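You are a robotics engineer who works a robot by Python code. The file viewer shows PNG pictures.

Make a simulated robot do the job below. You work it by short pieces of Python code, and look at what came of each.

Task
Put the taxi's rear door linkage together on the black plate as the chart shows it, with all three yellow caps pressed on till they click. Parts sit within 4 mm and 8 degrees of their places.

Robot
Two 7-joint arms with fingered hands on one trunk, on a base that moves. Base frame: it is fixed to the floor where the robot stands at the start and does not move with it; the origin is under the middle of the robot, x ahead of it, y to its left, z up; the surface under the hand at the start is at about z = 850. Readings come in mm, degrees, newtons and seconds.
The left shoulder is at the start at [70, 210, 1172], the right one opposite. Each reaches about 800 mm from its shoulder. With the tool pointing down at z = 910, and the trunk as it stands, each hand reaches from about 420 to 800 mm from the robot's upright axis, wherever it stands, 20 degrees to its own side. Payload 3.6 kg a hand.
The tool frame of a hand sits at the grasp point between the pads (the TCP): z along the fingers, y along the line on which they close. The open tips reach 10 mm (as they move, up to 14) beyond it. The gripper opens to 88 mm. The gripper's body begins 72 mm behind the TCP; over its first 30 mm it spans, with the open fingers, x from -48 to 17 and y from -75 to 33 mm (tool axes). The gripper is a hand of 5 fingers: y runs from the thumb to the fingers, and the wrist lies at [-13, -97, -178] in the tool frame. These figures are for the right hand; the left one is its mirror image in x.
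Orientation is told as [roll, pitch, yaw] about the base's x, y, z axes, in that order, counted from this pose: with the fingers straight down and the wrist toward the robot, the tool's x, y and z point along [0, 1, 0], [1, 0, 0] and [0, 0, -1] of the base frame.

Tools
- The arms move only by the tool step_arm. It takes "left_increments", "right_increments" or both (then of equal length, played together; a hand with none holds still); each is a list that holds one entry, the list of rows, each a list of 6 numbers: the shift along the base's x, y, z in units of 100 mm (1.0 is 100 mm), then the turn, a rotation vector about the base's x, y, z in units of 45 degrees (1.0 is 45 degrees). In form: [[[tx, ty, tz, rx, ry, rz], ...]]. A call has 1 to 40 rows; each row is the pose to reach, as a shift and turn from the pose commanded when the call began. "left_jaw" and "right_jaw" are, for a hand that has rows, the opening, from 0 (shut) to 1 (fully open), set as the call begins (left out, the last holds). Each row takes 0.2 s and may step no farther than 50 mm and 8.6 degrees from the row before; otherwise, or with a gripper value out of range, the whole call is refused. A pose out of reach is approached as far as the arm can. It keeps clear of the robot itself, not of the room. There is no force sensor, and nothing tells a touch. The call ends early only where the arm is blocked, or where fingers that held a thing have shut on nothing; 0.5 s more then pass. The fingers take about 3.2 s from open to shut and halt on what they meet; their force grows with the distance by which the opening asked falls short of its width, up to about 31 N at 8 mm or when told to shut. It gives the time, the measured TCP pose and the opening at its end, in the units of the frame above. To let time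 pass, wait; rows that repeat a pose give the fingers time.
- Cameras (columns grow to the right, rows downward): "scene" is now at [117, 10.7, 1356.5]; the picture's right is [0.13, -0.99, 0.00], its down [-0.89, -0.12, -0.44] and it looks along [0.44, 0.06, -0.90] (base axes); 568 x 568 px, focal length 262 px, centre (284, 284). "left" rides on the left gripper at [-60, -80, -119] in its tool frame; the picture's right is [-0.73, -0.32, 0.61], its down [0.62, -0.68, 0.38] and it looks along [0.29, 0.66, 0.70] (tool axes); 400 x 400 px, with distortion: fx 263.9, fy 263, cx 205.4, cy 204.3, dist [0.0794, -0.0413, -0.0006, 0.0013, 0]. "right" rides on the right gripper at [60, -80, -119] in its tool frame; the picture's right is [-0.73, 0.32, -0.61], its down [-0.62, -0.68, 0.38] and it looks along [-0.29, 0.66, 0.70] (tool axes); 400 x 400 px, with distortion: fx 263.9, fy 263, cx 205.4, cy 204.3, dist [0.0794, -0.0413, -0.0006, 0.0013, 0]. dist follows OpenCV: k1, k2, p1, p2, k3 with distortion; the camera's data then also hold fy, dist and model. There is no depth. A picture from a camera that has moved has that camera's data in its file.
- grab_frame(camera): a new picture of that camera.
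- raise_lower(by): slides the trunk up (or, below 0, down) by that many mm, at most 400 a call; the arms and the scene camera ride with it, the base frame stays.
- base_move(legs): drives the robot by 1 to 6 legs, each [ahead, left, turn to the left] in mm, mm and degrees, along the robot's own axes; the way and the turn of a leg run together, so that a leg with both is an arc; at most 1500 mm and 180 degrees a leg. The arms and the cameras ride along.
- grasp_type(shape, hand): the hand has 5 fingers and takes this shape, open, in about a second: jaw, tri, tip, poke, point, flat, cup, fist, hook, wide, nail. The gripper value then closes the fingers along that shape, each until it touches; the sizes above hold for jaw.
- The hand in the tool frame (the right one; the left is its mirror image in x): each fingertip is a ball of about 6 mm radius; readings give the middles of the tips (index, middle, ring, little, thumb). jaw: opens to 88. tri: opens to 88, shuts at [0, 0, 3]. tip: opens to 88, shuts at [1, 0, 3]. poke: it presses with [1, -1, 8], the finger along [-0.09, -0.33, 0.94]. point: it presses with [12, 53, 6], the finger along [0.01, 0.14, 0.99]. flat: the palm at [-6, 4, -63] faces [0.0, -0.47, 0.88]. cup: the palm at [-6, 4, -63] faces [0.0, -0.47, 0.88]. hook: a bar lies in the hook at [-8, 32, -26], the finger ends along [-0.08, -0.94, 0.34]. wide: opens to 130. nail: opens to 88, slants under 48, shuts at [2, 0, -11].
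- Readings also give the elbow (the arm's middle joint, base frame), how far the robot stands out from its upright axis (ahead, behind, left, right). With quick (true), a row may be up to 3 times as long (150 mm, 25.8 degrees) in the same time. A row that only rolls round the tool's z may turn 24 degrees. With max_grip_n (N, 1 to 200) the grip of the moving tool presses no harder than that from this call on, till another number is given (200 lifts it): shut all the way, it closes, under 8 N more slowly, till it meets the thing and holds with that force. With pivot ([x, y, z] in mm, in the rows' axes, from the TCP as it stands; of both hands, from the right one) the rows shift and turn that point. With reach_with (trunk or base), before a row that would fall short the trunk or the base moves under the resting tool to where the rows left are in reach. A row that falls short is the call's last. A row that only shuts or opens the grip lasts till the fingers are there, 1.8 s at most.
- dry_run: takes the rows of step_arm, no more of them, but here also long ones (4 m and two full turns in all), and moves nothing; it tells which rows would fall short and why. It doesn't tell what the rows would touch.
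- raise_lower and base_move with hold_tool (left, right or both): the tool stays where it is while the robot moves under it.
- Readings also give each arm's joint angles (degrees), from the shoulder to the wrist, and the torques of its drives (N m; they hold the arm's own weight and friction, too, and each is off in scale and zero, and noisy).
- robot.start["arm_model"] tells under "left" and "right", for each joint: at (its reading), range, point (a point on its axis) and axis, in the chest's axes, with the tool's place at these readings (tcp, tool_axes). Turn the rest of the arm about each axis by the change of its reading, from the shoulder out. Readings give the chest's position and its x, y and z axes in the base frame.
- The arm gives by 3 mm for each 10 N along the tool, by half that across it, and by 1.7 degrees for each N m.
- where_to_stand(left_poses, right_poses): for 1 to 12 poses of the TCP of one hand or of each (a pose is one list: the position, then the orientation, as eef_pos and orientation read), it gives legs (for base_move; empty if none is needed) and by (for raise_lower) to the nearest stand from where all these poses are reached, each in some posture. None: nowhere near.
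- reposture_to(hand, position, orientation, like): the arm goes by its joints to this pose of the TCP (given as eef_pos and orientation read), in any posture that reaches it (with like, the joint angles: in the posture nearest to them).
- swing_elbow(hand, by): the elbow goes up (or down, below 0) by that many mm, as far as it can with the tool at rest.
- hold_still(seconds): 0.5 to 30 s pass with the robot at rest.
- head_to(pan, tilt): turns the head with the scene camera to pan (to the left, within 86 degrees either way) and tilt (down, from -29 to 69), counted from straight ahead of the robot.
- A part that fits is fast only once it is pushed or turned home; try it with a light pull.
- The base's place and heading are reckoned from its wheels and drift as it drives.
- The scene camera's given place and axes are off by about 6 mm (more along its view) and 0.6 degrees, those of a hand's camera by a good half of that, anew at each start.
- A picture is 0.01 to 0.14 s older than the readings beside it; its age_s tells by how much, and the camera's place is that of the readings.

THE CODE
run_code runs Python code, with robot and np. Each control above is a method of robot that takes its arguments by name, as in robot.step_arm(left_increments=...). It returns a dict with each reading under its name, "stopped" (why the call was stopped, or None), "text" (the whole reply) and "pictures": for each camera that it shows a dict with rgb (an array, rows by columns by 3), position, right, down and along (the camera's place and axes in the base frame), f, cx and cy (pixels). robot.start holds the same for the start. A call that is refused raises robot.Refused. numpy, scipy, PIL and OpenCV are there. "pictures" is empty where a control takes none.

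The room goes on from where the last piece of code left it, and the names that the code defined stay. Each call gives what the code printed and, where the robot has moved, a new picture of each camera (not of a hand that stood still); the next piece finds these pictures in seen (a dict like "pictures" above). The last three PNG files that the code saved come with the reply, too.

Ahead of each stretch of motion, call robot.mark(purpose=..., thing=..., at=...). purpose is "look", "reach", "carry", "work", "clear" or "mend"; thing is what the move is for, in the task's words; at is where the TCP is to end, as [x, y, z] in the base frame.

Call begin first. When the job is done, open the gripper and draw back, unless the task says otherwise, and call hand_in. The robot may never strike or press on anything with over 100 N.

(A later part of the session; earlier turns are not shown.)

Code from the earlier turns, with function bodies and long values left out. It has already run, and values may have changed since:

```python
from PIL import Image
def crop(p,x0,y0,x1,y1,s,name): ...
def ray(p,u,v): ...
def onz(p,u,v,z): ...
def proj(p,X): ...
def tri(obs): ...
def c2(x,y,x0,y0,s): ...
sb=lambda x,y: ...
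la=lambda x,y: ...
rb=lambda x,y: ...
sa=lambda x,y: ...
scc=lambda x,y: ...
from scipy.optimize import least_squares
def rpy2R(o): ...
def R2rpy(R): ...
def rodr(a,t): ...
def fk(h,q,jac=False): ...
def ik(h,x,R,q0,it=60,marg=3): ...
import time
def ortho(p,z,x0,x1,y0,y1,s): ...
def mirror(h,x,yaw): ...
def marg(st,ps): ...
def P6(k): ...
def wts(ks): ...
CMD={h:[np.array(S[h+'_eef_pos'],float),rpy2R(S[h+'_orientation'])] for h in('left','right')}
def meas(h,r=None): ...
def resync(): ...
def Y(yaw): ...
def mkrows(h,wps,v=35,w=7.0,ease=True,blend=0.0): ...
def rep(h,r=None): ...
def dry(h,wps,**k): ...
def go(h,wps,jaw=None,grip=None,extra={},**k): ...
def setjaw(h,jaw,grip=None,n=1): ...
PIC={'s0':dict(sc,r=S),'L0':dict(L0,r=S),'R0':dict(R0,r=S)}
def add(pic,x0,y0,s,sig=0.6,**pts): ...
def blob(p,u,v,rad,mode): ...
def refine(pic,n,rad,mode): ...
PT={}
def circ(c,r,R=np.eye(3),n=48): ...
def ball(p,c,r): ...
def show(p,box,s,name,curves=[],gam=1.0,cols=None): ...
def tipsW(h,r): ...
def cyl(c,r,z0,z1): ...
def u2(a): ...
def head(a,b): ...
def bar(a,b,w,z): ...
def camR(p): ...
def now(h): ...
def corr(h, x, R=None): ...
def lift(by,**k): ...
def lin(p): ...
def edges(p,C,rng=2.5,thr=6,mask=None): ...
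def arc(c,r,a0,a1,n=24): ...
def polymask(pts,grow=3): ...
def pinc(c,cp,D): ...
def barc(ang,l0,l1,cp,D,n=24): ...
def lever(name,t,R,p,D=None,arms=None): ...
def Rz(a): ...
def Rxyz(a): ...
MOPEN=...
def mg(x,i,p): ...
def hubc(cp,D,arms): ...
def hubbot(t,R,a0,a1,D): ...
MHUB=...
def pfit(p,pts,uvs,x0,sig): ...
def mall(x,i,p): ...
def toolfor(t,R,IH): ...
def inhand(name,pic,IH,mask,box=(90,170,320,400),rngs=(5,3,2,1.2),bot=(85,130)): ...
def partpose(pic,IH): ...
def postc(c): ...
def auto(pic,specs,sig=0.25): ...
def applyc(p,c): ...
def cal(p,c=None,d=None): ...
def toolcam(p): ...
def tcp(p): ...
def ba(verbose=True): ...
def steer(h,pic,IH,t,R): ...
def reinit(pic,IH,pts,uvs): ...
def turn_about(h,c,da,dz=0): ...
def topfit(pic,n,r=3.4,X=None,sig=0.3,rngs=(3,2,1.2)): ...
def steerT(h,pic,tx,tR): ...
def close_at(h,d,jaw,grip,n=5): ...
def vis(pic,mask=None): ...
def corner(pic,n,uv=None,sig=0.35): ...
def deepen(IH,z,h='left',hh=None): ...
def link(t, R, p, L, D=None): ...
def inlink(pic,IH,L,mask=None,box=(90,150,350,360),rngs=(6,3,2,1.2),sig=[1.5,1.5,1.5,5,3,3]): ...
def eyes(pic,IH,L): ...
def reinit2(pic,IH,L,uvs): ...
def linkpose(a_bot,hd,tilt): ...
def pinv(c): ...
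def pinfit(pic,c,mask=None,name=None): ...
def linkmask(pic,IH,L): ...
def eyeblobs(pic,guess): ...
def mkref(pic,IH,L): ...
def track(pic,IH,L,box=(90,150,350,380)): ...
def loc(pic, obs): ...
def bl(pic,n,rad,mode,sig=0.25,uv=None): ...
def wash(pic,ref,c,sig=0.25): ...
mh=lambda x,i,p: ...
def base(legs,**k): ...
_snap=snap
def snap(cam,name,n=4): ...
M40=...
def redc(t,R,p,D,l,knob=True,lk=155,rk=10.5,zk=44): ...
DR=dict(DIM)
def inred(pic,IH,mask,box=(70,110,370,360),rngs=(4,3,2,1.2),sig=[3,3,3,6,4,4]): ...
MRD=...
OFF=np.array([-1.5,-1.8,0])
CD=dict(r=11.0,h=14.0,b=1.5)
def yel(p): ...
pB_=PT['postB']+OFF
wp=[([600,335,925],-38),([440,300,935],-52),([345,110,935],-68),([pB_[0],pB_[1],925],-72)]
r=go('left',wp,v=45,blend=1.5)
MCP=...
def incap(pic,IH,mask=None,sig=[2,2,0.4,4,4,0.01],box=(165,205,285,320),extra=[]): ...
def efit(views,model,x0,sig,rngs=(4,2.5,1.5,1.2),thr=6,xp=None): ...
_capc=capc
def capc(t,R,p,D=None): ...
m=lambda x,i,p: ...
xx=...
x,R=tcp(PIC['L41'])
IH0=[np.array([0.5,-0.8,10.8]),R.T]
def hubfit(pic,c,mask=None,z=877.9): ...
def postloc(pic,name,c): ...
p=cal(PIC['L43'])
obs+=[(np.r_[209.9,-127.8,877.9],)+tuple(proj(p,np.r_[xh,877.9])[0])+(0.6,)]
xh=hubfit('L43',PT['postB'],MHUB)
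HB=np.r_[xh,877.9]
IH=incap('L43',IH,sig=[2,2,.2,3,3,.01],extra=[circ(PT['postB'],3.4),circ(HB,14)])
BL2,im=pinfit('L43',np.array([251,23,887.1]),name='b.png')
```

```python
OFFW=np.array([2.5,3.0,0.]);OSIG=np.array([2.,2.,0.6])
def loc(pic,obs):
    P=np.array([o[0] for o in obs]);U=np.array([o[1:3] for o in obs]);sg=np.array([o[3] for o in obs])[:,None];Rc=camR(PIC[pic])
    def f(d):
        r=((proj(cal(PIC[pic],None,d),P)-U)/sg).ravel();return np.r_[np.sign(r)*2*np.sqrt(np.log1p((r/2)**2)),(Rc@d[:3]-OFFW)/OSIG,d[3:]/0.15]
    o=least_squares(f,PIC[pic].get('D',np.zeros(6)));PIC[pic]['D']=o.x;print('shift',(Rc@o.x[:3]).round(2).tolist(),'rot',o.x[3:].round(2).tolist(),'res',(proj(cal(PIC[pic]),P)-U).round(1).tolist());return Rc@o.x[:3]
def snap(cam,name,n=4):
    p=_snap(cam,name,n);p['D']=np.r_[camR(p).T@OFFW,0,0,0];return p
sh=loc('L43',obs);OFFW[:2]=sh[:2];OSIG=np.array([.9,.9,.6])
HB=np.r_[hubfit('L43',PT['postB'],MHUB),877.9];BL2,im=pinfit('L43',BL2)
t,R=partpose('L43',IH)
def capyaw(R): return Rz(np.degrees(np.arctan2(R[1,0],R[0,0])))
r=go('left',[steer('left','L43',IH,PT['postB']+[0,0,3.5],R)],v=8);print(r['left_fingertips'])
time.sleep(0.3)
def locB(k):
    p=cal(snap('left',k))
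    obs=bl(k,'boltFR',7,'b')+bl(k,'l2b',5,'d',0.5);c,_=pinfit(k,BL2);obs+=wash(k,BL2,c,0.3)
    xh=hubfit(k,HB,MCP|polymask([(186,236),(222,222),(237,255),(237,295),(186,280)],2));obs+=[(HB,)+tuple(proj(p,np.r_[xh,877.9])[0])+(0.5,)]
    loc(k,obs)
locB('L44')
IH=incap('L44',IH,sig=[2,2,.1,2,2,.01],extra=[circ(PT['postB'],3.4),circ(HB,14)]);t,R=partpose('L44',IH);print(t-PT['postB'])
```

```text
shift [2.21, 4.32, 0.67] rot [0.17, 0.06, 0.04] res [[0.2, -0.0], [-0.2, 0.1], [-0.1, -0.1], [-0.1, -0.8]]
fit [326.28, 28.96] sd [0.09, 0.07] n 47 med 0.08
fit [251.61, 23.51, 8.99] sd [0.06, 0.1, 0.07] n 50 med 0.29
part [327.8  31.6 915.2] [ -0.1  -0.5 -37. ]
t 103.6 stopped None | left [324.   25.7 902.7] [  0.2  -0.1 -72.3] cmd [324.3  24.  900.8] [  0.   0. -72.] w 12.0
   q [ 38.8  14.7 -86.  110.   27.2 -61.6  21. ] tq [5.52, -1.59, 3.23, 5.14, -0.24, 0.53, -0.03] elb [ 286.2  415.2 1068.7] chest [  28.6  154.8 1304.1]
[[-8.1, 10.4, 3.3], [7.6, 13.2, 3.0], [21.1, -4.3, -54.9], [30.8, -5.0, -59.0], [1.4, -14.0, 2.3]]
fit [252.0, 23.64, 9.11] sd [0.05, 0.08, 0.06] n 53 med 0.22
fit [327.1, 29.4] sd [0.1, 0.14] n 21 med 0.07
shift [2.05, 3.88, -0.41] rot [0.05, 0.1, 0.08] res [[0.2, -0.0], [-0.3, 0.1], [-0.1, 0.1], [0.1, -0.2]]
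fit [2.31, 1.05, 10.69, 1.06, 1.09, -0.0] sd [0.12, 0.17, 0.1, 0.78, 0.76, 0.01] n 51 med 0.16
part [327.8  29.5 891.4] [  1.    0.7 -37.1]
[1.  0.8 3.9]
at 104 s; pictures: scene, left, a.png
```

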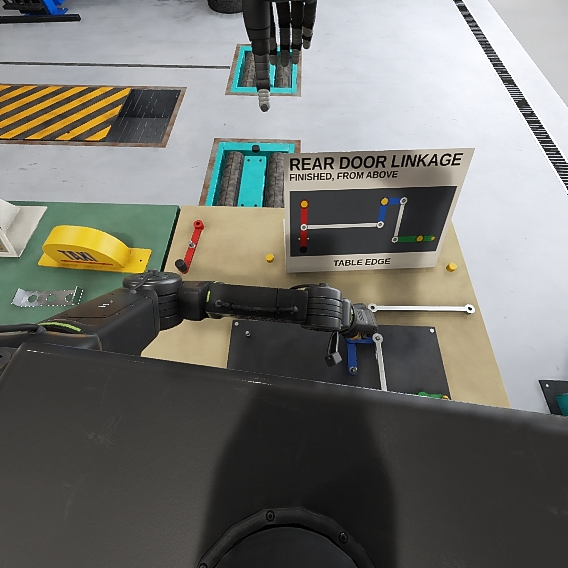

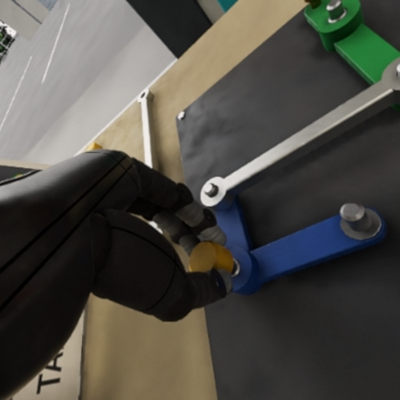

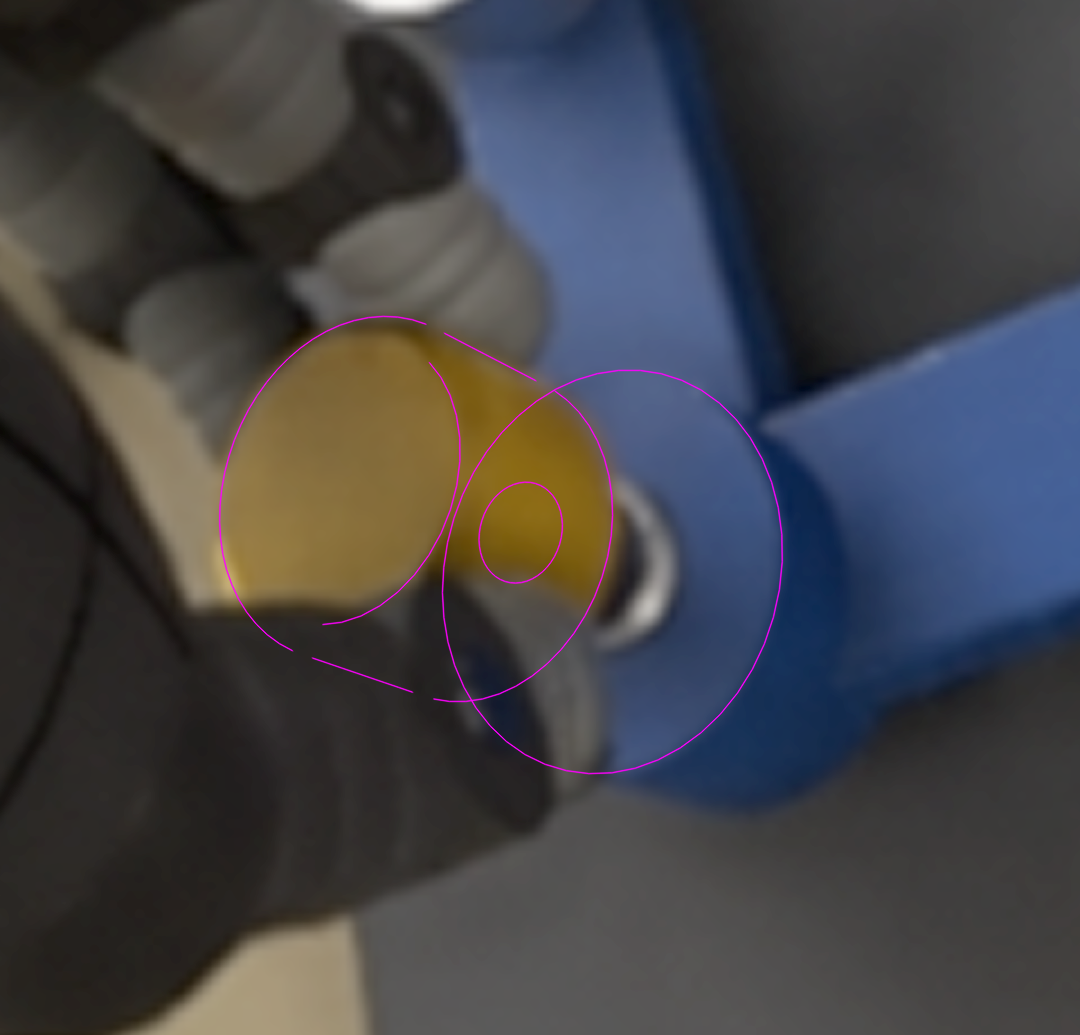

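```python
c=CMD['left'][0]
r=go('left',[(c+[-0.8,-0.9,-2.5],None),(c+[-0.8,-0.9,-8.5],None)],v=2.5,ease=False);print(r['left_fingertips'])
time.sleep(0.2)
locB('L45')
IH=incap('L45',IH,sig=[2,2,.3,3,3,.01],extra=[circ(PT['postB'],3.4),circ(HB,14)]);t,R=partpose('L45',IH);print(t-PT['postB'])
def wrench(h,r0,r1):
    q=np.array(r1[h+'_joint angles']);x,R,P,J=fk(h,q,True);dt=np.array(r1[h+'_joint torques'])-np.array(r0[h+'_joint torques'])
    w=1/np.array([.5,.6,.35,.4,.08,.1,.05]);F=np.linalg.lstsq(J[:3].T/1000*w[:,None],-dt*w,rcond=None)[0];print('force on hand',F);return F
wrench('left',PIC['L44']['r'],r)
```

```text
t 104.8 stopped None | left [323.7  24.  893. ] [  0.1  -0.1 -72.3] cmd [323.5  23.1 892.3] [  0.   0. -72.] w 12.0
   q [ 38.1  14.4 -86.4 108.6  26.5 -60.3  20.6] tq [5.43, -0.94, 3.41, 5.07, -0.24, 0.53, -0.05] elb [ 287.1  411.3 1069.7] chest [  28.5  154.9 1304.1]
[[-8.1, 10.4, 3.3], [7.6, 13.2, 3.0], [21.1, -4.3, -54.9], [30.8, -5.0, -59.0], [1.4, -14.0, 2.3]]
fit [252.56, 23.97, 9.06] sd [0.05, 0.08, 0.06] n 51 med 0.31
fit [325.6, 27.44] sd [0.17, 0.3] n 6 med 0.19
shift [1.57, 4.0, 0.31] rot [0.09, 0.11, 0.1] res [[0.2, -0.1], [-0.1, 0.1], [0.0, -0.1], [-1.5, 4.1]]
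fit [2.01, 0.84, 10.58, -0.42, 0.75, -0.0] sd [0.18, 0.28, 0.28, 0.81, 0.81, 0.01] n 50 med 0.20
part [326.9  28.1 882. ] [  0.5   1.4 -37. ]
[ 0.  -0.7 -5.5]
force on hand [-0.1 -0.3 -0.1]
at 105 s; pictures: scene, left, a.png
```

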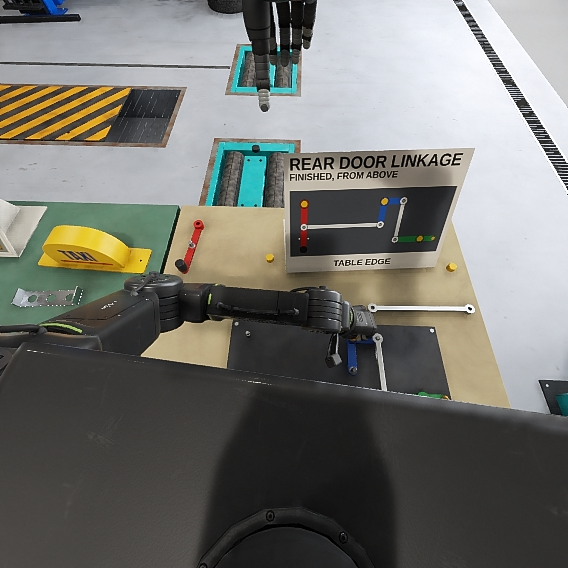

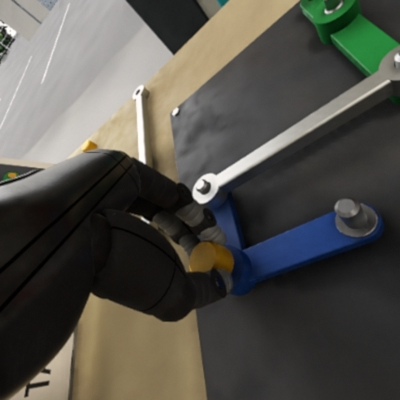

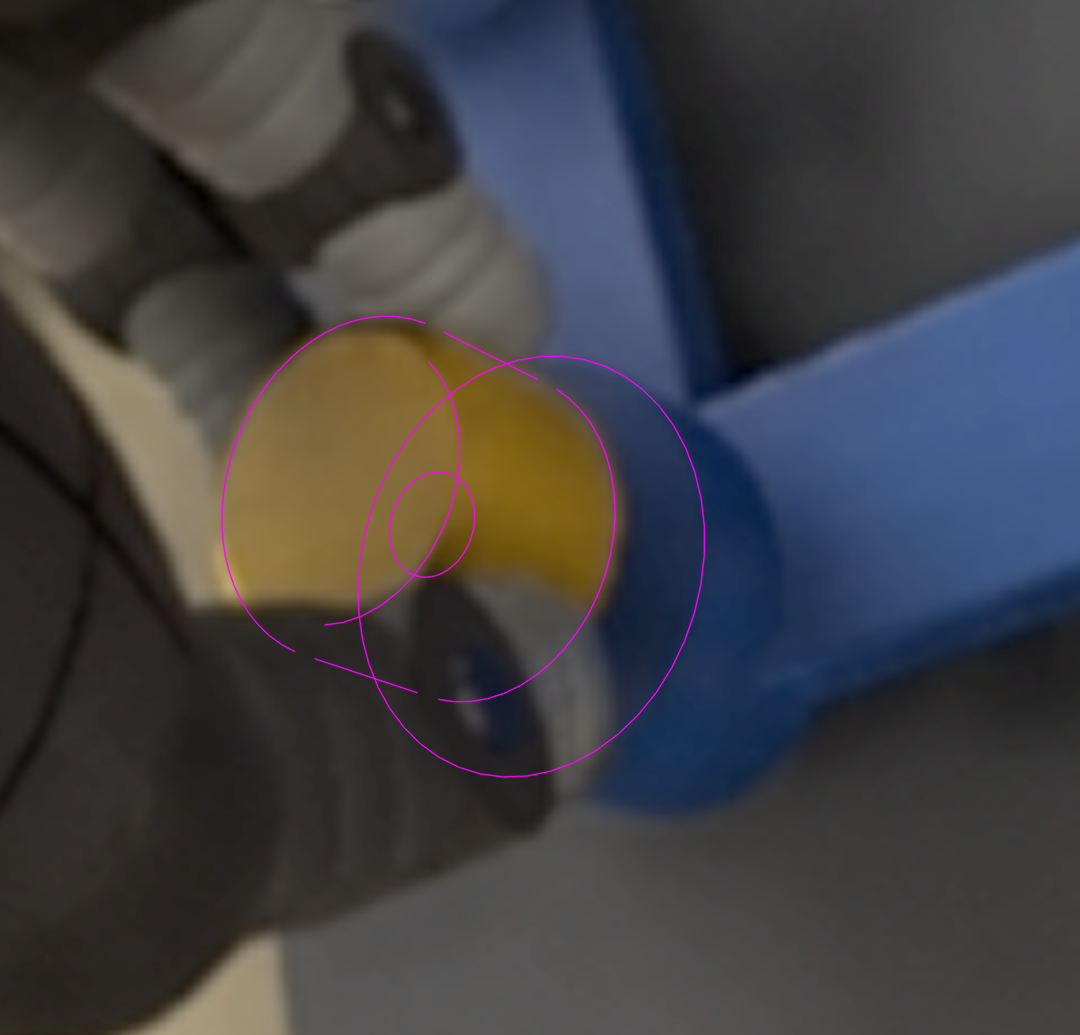

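```python
robot.mark(purpose='work',thing='yellow cap',at=[323.5,23.5,888])
c=CMD['left'][0]
r=go('left',[(c+[0,0,-11],None)],v=2.2,ease=False,grip=28);print(r['left_fingertips'])
time.sleep(0.2)
wrench('left',PIC['L45']['r'],r)
def locB(k):
    p=cal(snap('left',k))
    obs=bl(k,'boltFR',7,'b')+bl(k,'l2b',5,'d',0.5);c,_=pinfit(k,BL2);obs+=wash(k,BL2,c,0.3)
    loc(k,obs)
locB('L46')
IH2=incap('L46',IH,sig=[2,2,2,2,2,.01],extra=[circ(PT['postB'],3.4),circ(HB,14)]);t,R=partpose('L46',IH2);print(t-PT['postB'],tcp(PIC['L46'])[0])
def capon(pic,post,z0=879,mask=None,name='b.png'):
    p=cal(PIC[pic]);m=lambda x,i,p:capc(x[:3],np.eye(3),p)
    x=efit([(p,MCP if mask is None else mask)],m,np.r_[post[:2],z0],[.15,.15,4],rngs=(4,2.5,1.5,1.2));u,v=proj(p,x)[0]
    show(p,(int(u)-50,int(v)-45,int(u)+50,int(v)+45),9,name,m(x,0,p)+cyl(post,14,860.2,878.2),0.7);return x
capon('L46',PT['postB'])
```

```text
t 106.0 stopped None | left [323.   23.3 887.5] [  0.2  -0.5 -72.3] cmd [323.5  23.1 881.3] [  0.   0. -72.] w 10.7
   q [ 37.6  14.5 -86.6 107.6  26.  -58.8  20.2] tq [3.59, 1.62, 0.9, -0.82, -0.02, -0.57, -0.18] elb [ 281.8  413.9 1066.2] chest [  25.6  155.3 1304.8]
!! time_s: 106.0
left_eef_pos: [323.0, 23.3, 887.5]
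left_orientation: [0.2, -0.5, -72.3]
left_gripper_width: 10.7
left_shape: tri
left_fingertips: [[-7.8, 8.2, 2.5], [8.9, 12.0, 1.9], [21.1, -4.3, -54.9], [30.8, -5.0, -59.0], [2.3, -12.9, 2.3]]
left_joint angles: [37.6, 14.5, -86.6, 107.6, 26.0, -58.8, 20.2]
left_joint torques: [3.59, 1.62, 0.9, -0.82, -0.02, -0.57, -0.18]
left_elbow: [281.8, 413.9, 1066.2]
right_eef_pos: [492.6, 226.0, 1326.2]
right_orientation: [-0.2, 0.0, -0.3]
right_gripper_width: 87.8
right_shape: jaw
right_fingertips: [[4.6, 48.8, 2.1], [-8.3, 49.5, 2.5], [-22.9, 50.2, 0.2]
[[-7.8, 8.2, 2.5], [8.9, 12.0, 1.9], [21.1, -4.3, -54.9], [30.8, -5.0, -59.0], [2.3, -12.9, 2.3]]
force on hand [-1.4  2.1 15.2]
boltFR BAD
fit [252.02, 24.83, 9.02] sd [0.05, 0.08, 0.07] n 53 med 0.30
shift [1.86, 3.41, 0.22] rot [0.12, -0.01, -0.01] res [[0.0, -0.1], [-0.0, -0.0]]
fit [1.52, -0.55, 7.16, -0.11, -1.65, -0.0] sd [0.41, 0.62, 0.72, 1.25, 1.78, 0.01] n 43 med 0.25
part [325.9  29.3 879.9] [  0.3  -0.7 -37. ]
[-1.   0.6 -7.6] [324.5  28.4 887. ]
fit [326.75, 28.71, 878.8] sd [0.12, 0.11, 0.19] n 44 med 0.25
at 106 s; pictures: scene, left, a.png, b.png
```

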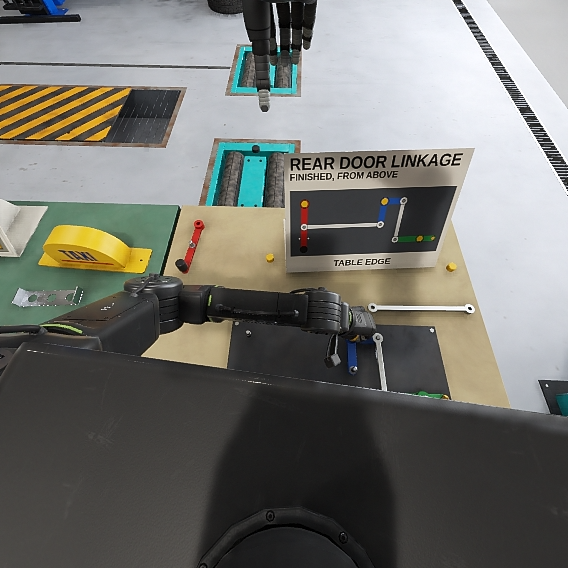

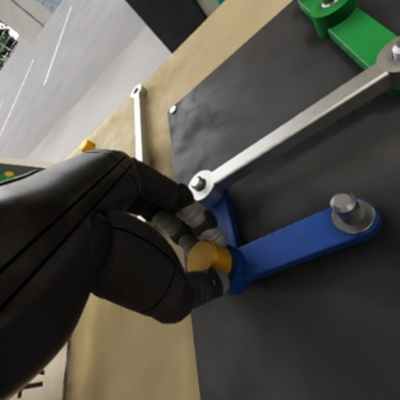

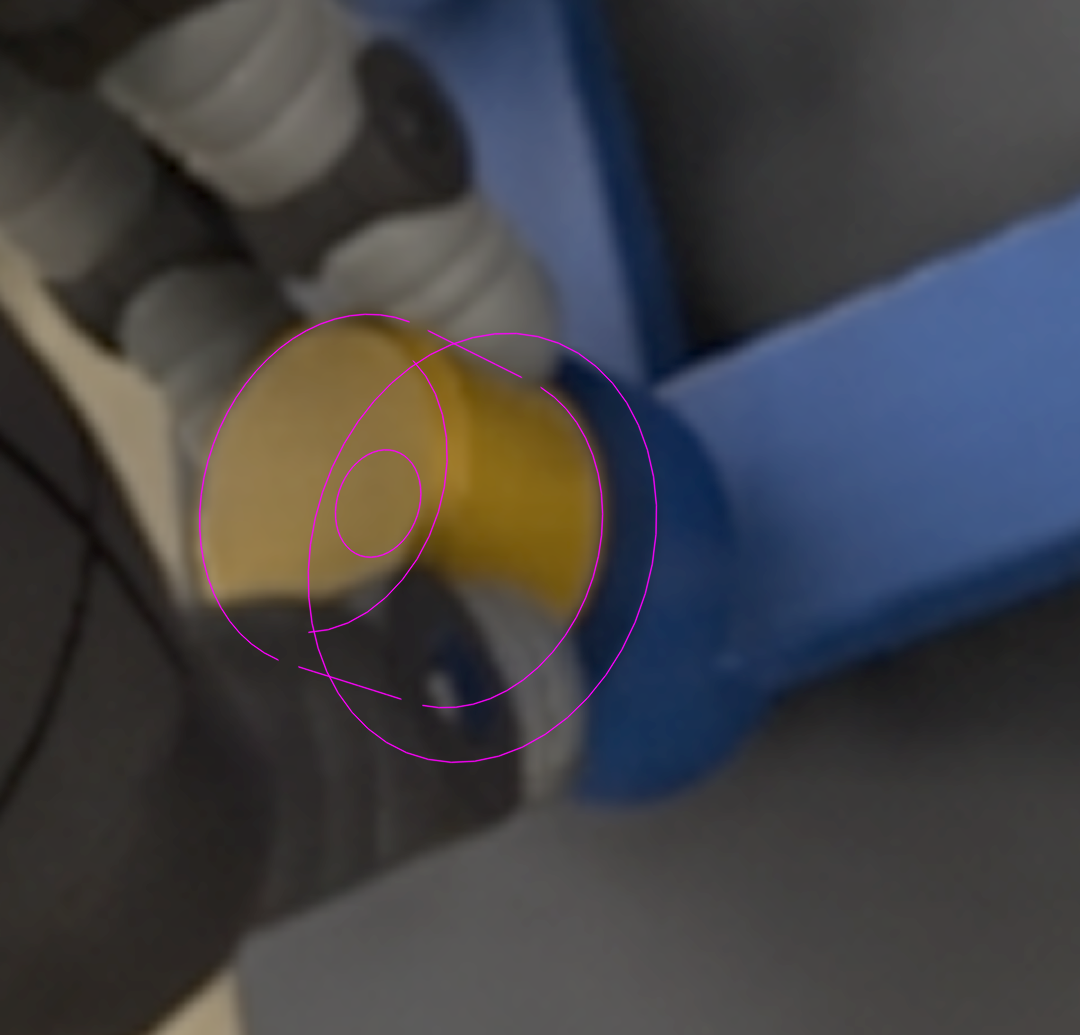

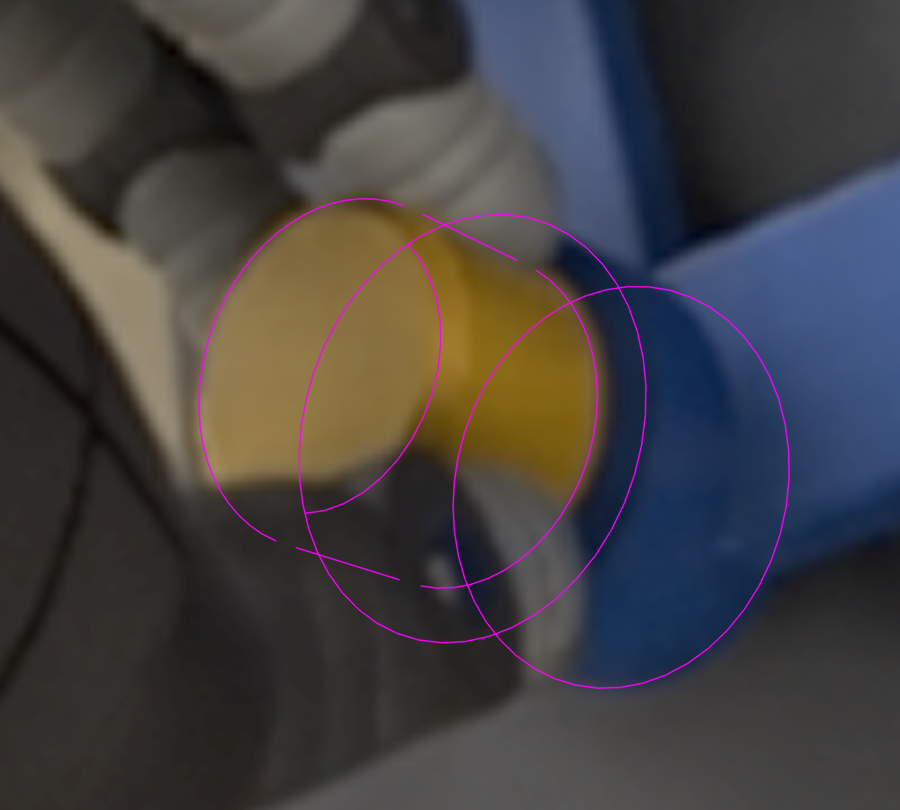

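```python
c=CMD['left'][0]
r=go('left',[(c+[0,0,10.5],None)],v=3.5,ease=False);print(r['left_fingertips'])
time.sleep(0.2)
wrench('left',PIC['L45']['r'],r)
locB('L47');print(tcp(PIC['L47'])[0])
capon('L47',PT['postB'])
```

```text
t 106.9 stopped None | left [321.6  23.7 890.4] [  0.1   0.  -72.3] cmd [323.5  23.1 891.8] [  0.   0. -72.] w 10.1
   q [ 37.7  14.5 -86.5 108.2  26.2 -59.9  20.4] tq [7.08, -2.15, 5.09, 7.8, -0.75, 0.91, 0.06] elb [ 283.7  413.5 1063.8] chest [  27.3  154.3 1304.8]
[[-7.2, 8.1, 3.4], [8.9, 13.7, 2.4], [21.1, -4.3, -54.9], [30.8, -5.0, -59.0], [2.3, -12.9, 2.3]]
force on hand [-1.  -1.5 -7.8]
fit [252.45, 24.21, 8.98] sd [0.04, 0.08, 0.06] n 53 med 0.28
shift [1.62, 3.77, -0.01] rot [0.14, 0.08, 0.08] res [[0.1, -0.1], [-0.1, -0.1], [-0.0, 0.0]]
[323.8  28.4 888.3]
fit [326.69, 28.65, 878.6] sd [0.12, 0.11, 0.2] n 46 med 0.37
at 107 s; pictures: scene, b.png
```

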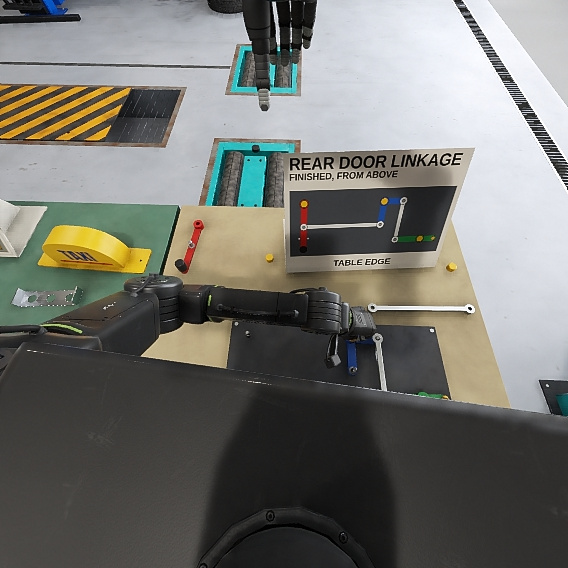

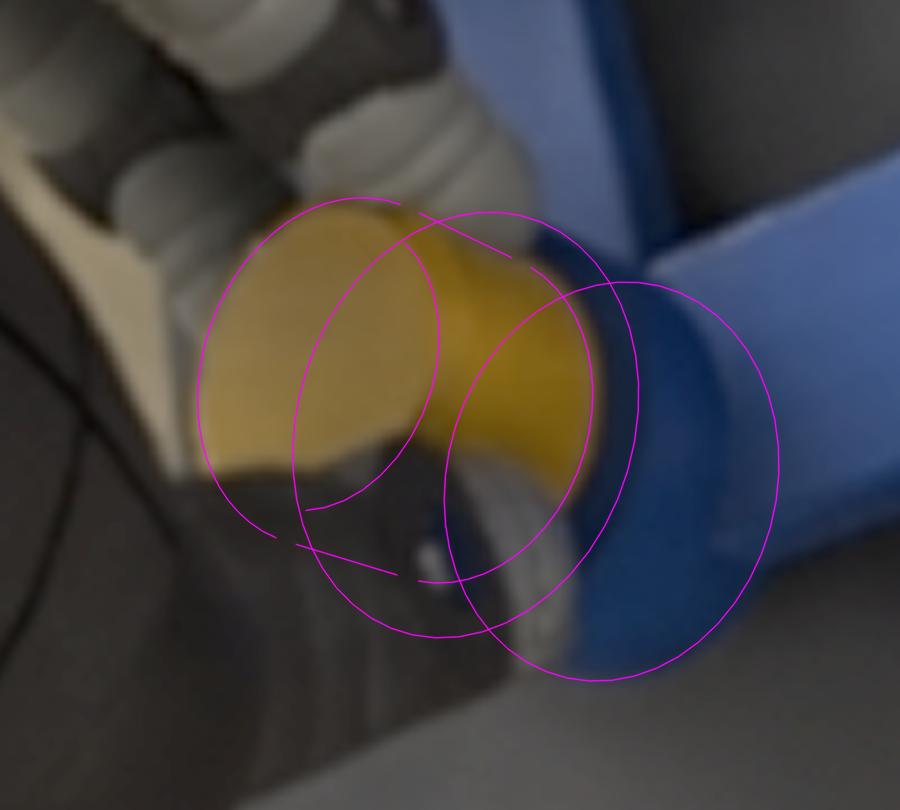

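```python
robot.mark(purpose='clear',thing='yellow cap',at=[324,24,930])
r=setjaw('left',42)
r=go('left',[([324,26,930],None)],v=20)
time.sleep(0.2);locB('L48');capon('L48',PT['postB'],mask=M40,name='c.png')
p=cal(PIC['L38']);k=onz(p,*c2(818,153,100,130,4),894.4);hd=head([620.3,487],k)
m=lambda x,i,p:redc(x[:3],Rz(x[3]),p,DR,74.9,rk=12.1)
xr=efit([(p,MRD)],m,[620.3,487,850.3,hd],[2,2,1,3],rngs=(4,2,1.5,1.2))
kn=xr[:3]+u2(xr[3])*155;yw=(xr[3]+360)%360-180;print(k,kn,yw)
robot.mark(purpose='reach',thing='red lever',at=[float(kn[0]),float(kn[1]),881])
wp=[([370,260,960],-35),([kn[0]-5,kn[1]-10,945],yw),([kn[0],kn[1],915],yw)]
dry('left',wp+[([kn[0],kn[1],880],yw)],v=45,blend=1.0)
r=go('left',wp,v=45,blend=1.0,jaw=44)
time.sleep(0.5)
p=cal(snap('left','L49'));print(tcp(PIC['L49'])[0])
xr=efit([(p,MOPEN)],m,xr+np.r_[OFFW,0],[2,2,1,1],rngs=(4,2,1.5,1.2))
show(p,(130,100,310,340),5,'a.png',m(xr,0,p),0.7)
```

```text
t 108.7 stopped None | left [323.2  24.  891.6] [  0.1  -0.1 -72.2] cmd [323.5  23.1 891.8] [  0.   0. -72.] w 41.9
   q [ 37.9  14.4 -86.4 108.5  26.3 -60.2  20.5] tq [5.68, -1.43, 3.37, 5.62, -0.18, 0.46, 0.01] elb [ 283.4  411.4 1065.5] chest [  27.1  154.7 1305.2]
   tips [[-7.2, 26.3, 4.3], [7.1, 27.1, 2.5], [21.0, -5.4, -47.4], [30.9, -6.5, -52.2], [-0.2, -27.4, 3.7]]
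t 109.9 stopped None | left [323.1  27.2 931.5] [  0.2  -0.2 -72.1] cmd [324.  26. 930.] [  0.   0. -72.] w 41.9
   q [ 41.3  14.8 -85.  114.7  29.2 -65.9  22.8] tq [6.15, -1.09, 3.52, 5.15, -0.14, 0.4, -0.03] elb [ 298.   415.8 1077.7] chest [  28.5  154.8 1304. ]
boltFR BAD
fit [251.79, 25.35, 8.92] sd [0.06, 0.09, 0.07] n 43 med 0.18
shift [1.99, 3.24, 0.31] rot [0.16, -0.07, -0.04] res [[-0.1, -0.2], [-0.0, -0.1]]
fit [326.65, 28.87, 877.89] sd [0.12, 0.09, 0.27] n 85 med 0.44
fit [618.99, 487.79, 851.28, 179.94] sd [0.05, 0.07, 0.07, 0.04] n 171 med 0.16
[465.2 487.2 894.4] [464.  487.9 851.3] -0.05928250753231623
15 rows: every row is in reach
left fingertips at the last pose, as now bent (base frame): [[491.0, 482.0, 877.0], [491.0, 496.0, 878.0], [458.0, 510.0, 927.0], [457.0, 520.0, 933.0], [436.0, 489.0, 878.0]]
t 113.9 stopped None | left [463.4 492.1 917.2] [ 0.  -0.1  0. ] cmd [464.  487.9 915. ] [ 0.   0.  -0.1] w 43.0
   q [ 25.7  76.6 -60.1 115.9  26.2 -43.1  63.1] tq [4.91, 8.56, 4.21, 2.75, -0.35, 0.21, -0.04] elb [ 152.   657.9 1226.1] chest [  27.9  155.7 1304.6]
[465.3 498.  916.5]
fit [620.12, 494.37, 852.04, 179.94] sd [0.22, 0.1, 0.2, 0.06] n 213 med 0.18
at 114 s; pictures: scene, left, c.png, a.png
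```

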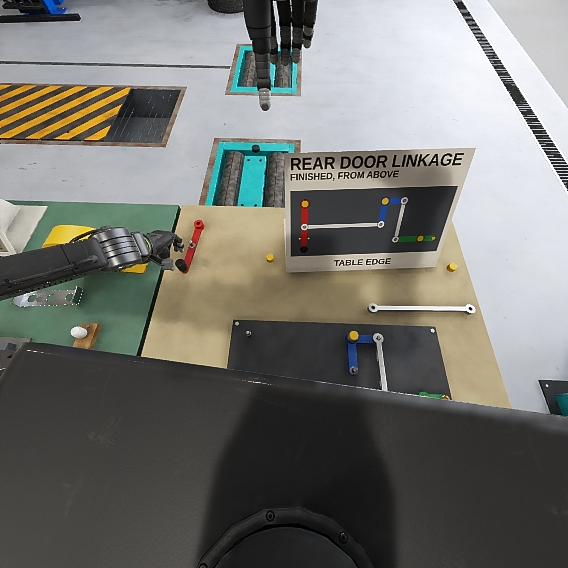

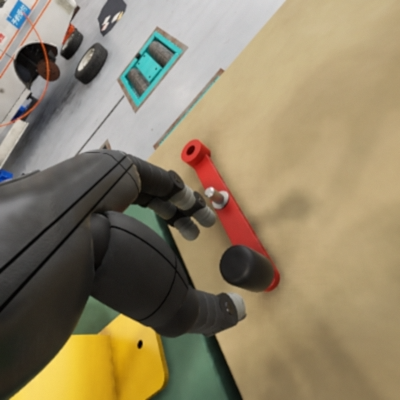

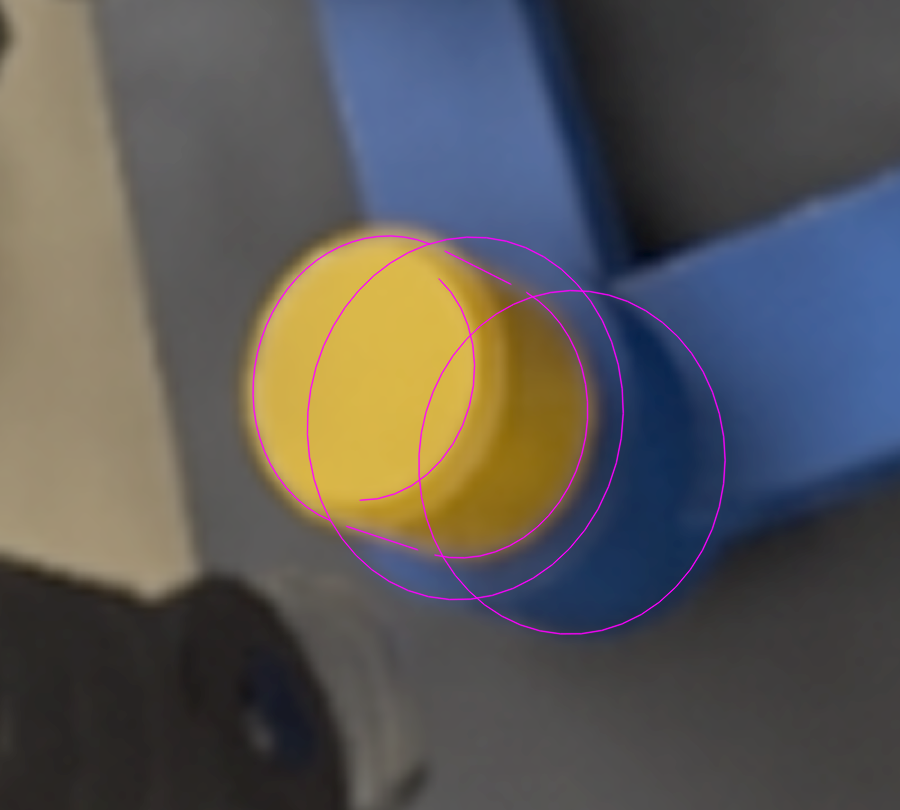

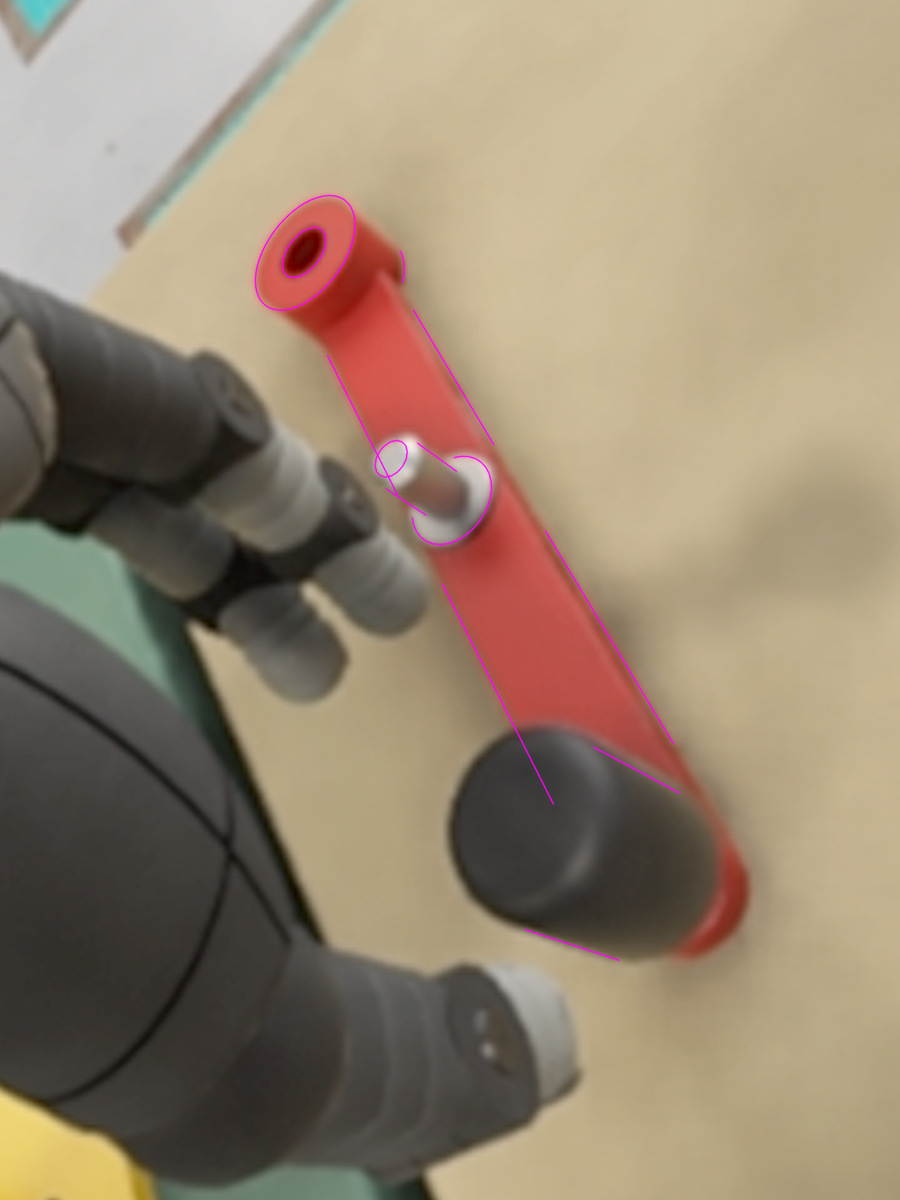

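```python
kn=xr[:3]+u2(xr[3])*155
tx=np.r_[kn[:2],880]-Y(0)@[0.3,-0.3,0]
r=go('left',[steerT('left','L49',tx,0)],v=11)
time.sleep(0.2)
p=cal(snap('left','L50'));x,R=tcp(PIC['L50'])
xr=efit([(p,MOPEN)],m,xr,[2,2,1,1],rngs=(4,2,1.5,1.2));print('knob in tool',R.T@(xr[:3]+u2(xr[3])*155-x))
e=xr[:3]+u2(xr[3])*155-x;e[2]=0
r=close_at('left',e if np.linalg.norm(e)>1 else [0,0,0],0,28,n=10)
snap('left','L51')
IH=[R.T@(xr[:3]-x-(e if np.linalg.norm(e)>1 else 0)),R.T@Rz(xr[3])]
MKN=polymask([(0,183),(40,170),(88,150),(125,152),(178,178),(208,202),(215,222),(215,262),(232,268),(237,290),(228,303),(190,320),(165,327),(92,297),(60,352),(0,400)],2)
IH=inred('L51',IH,MKN,box=(110,80,290,330),rngs=(6,4,3,2,1.2));partpose('L51',IH)
robot.mark(purpose='carry',thing='red lever',at=[148,263,890])
c,Rc=CMD['left']
r=go('left',[(c+[0,0,22],Rxyz([0,-8,0])@Rc)],v=5,w=2);print(r['left_fingertips'])
time.sleep(0.2)
snap('left','L52')
Image.fromarray(np.hstack([show(PIC[k],(110,80,290,330),4,None,[],0.7) for k in('L51','L52')])).save('b.png')
```

```text
t 115.4 stopped None | left [463.7 486.6 880.6] [-0.1  0.   0. ] cmd [464.1 484.1 878.5] [-0.2 -0.   0.1] w 43.0
   q [ 22.9  71.7 -60.8 110.8  21.  -41.1  64.8] tq [3.98, 8.55, 4.04, 2.43, -0.37, 0.22, 0.05] elb [ 155.7  649.2 1200.2] chest [  27.9  155.6 1304.6]
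fit [620.66, 492.45, 852.31, 179.96] sd [0.22, 0.1, 0.15, 0.06] n 164 med 0.18
knob in tool [ 2.4 -0.5 27.4]
t 117.4 stopped None | left [464.4 488.3 879. ] [-0.1 -0.1 -0.1] cmd [463.6 486.6 878.5] [-0.2 -0.   0.1] w 13.6
   q [ 22.8  71.9 -60.8 110.6  21.  -40.7  64.8] tq [4.28, 9.02, 4.16, 2.97, -0.27, 0.28, 0.06] elb [ 157.3  646.8 1200.9] chest [  28.   155.7 1304.6]
[[-6.8, 10.8, 3.0], [11.4, 13.1, 3.4], [21.1, -6.1, -52.1], [30.2, -6.1, -56.8], [-0.8, -14.6, 1.9]]
fit [5.61, 149.02, 21.91, 12.39, 3.32, 5.07] sd [0.59, 2.13, 0.86, 1.46, 0.89, 0.18] n 34 med 0.58
part [614.2 497.8 856.2] [  12.3    3.3 -175.1]
t 118.2 stopped stopped in row 3 (left hand): the held thing left the tool; the commanded pose is now the measured one | left [465.1 487.3 883.3] [-0.3 -1.5 -0.2] cmd [463.6 486.6 900.5] [-0.2 -8.   0.1] w 0.0
   q [ 21.6  72.7 -60.  111.7  18.2 -40.   67.3] tq [4.07, 9.29, 4.12, 2.99, -0.33, 0.31, 0.02] elb [ 153.   648.8 1202.2] chest [  27.8  155.7 1304.6]
!! time_s: 118.2
left_eef_pos: [465.1, 487.3, 883.3]
left_orientation: [-0.3, -1.5, -0.2]
left_gripper_width: 0.0
left_shape: tri
left_fingertips: [[-6.8, 4.8, 4.2], [7.1, 4.8, 2.2], [21.7, -5.9, -46.0], [30.4, -6.7, -52.2], [-0.4, -4.7, 3.1]]
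left_joint angles: [21.6, 72.7, -60.0, 111.7, 18.2, -40.0, 67.3]
left_joint torques: [4.07, 9.29, 4.12, 2.99, -0.33, 0.31, 0.02]
left_elbow: [153.0, 648.8, 1202.2]
right_eef_pos: [493.7, 225.8, 1326.1]
right_orientation: [-0.2, 0.0, -0.3]
right_gripper_width: 87.8
right_shape: jaw
right_fingertips: [[4.6, 48.8, 2.1], [-8.3, 49.5, 2.5], [-22.9, 50.2, 0.2], [
[[-6.8, 4.8, 4.2], [7.1, 4.8, 2.2], [21.7, -5.9, -46.0], [30.4, -6.7, -52.2], [-0.4, -4.7, 3.1]]
at 118 s; pictures: scene, left, a.png, b.png
```

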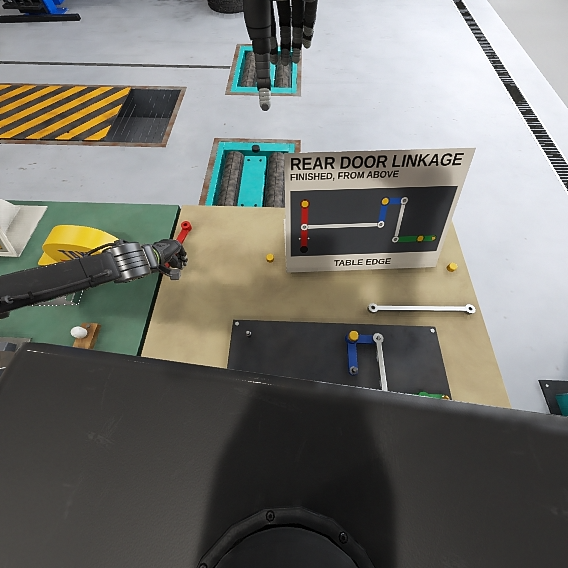

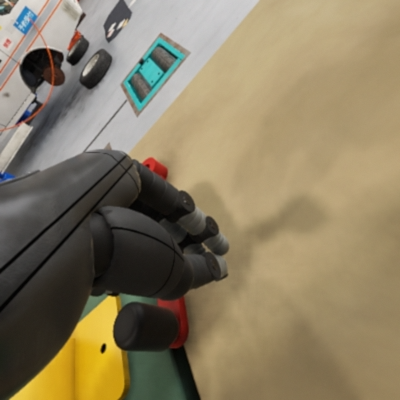

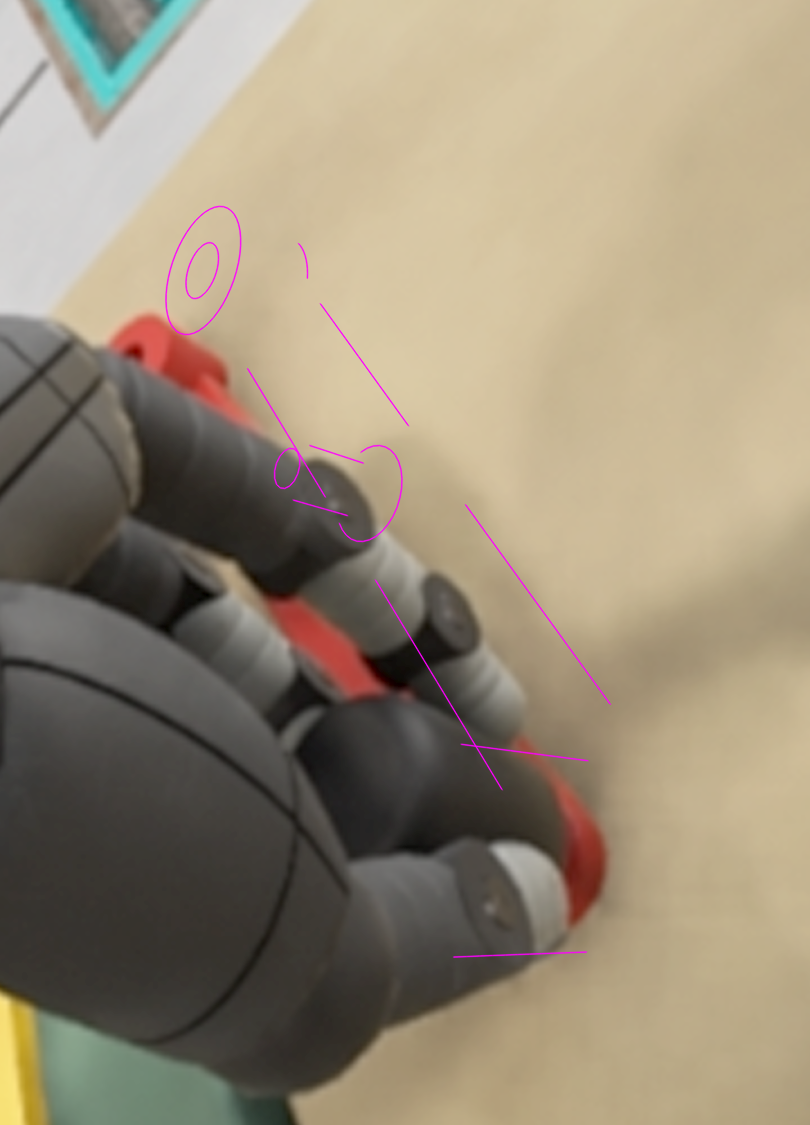

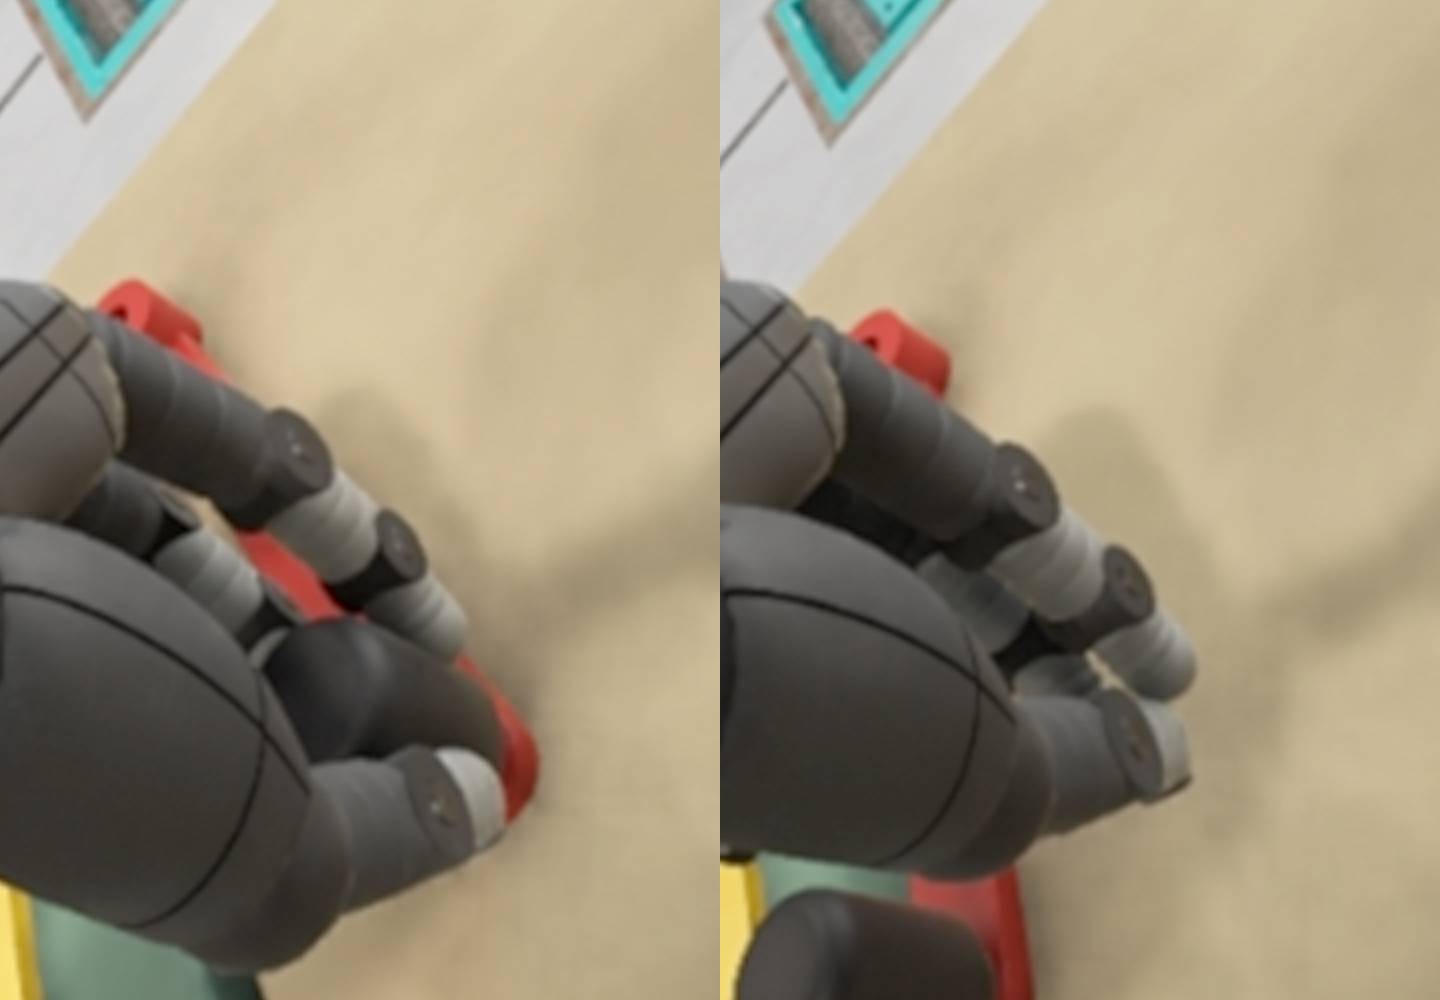

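```python
p=cal(snap('left','L52'));s=cal(snap('scene','s52'))
x,R=tcp(PIC['L52']);CMD['left']=[x-OFFW,R];print(x,R2rpy(R))
show(p,(60,140,260,400),5,'a.png',[],0.6)
show(s,(130,190,230,300),10,'b.png',[],0.7)
s0=cal(PIC['s0']);print('table left edge',[onz(s0,*c2(*a,50,150,5),850.4) for a in((330,48),(165,385),(0,742))])
p3=cal(PIC['L3']);print([onz(p3,*c2(*a,0,0,3),850.4) for a in((1199,838),(858,1199))])
p36=cal(PIC['L36']);show(p36,(250,300,400,400),8,'c.png',[],0.6)
print([onz(p36,*a,850.4) for a in((399,336),(290,399))])
```

```text
[465.  491.8 883.2] [-0.3 -1.5 -0.2]
table left edge [array([697.5, 572.9, 850.4]), array([457.1, 553.6, 850.4]), array([268.1, 534.2, 850.4])]
[array([116.8, 522.6, 850.4]), array([203.8, 530.1, 850.4])]
[array([475.2, 553. , 850.4]), array([522.5, 557.1, 850.4])]
at 118 s; pictures: a.png, b.png, c.png
```

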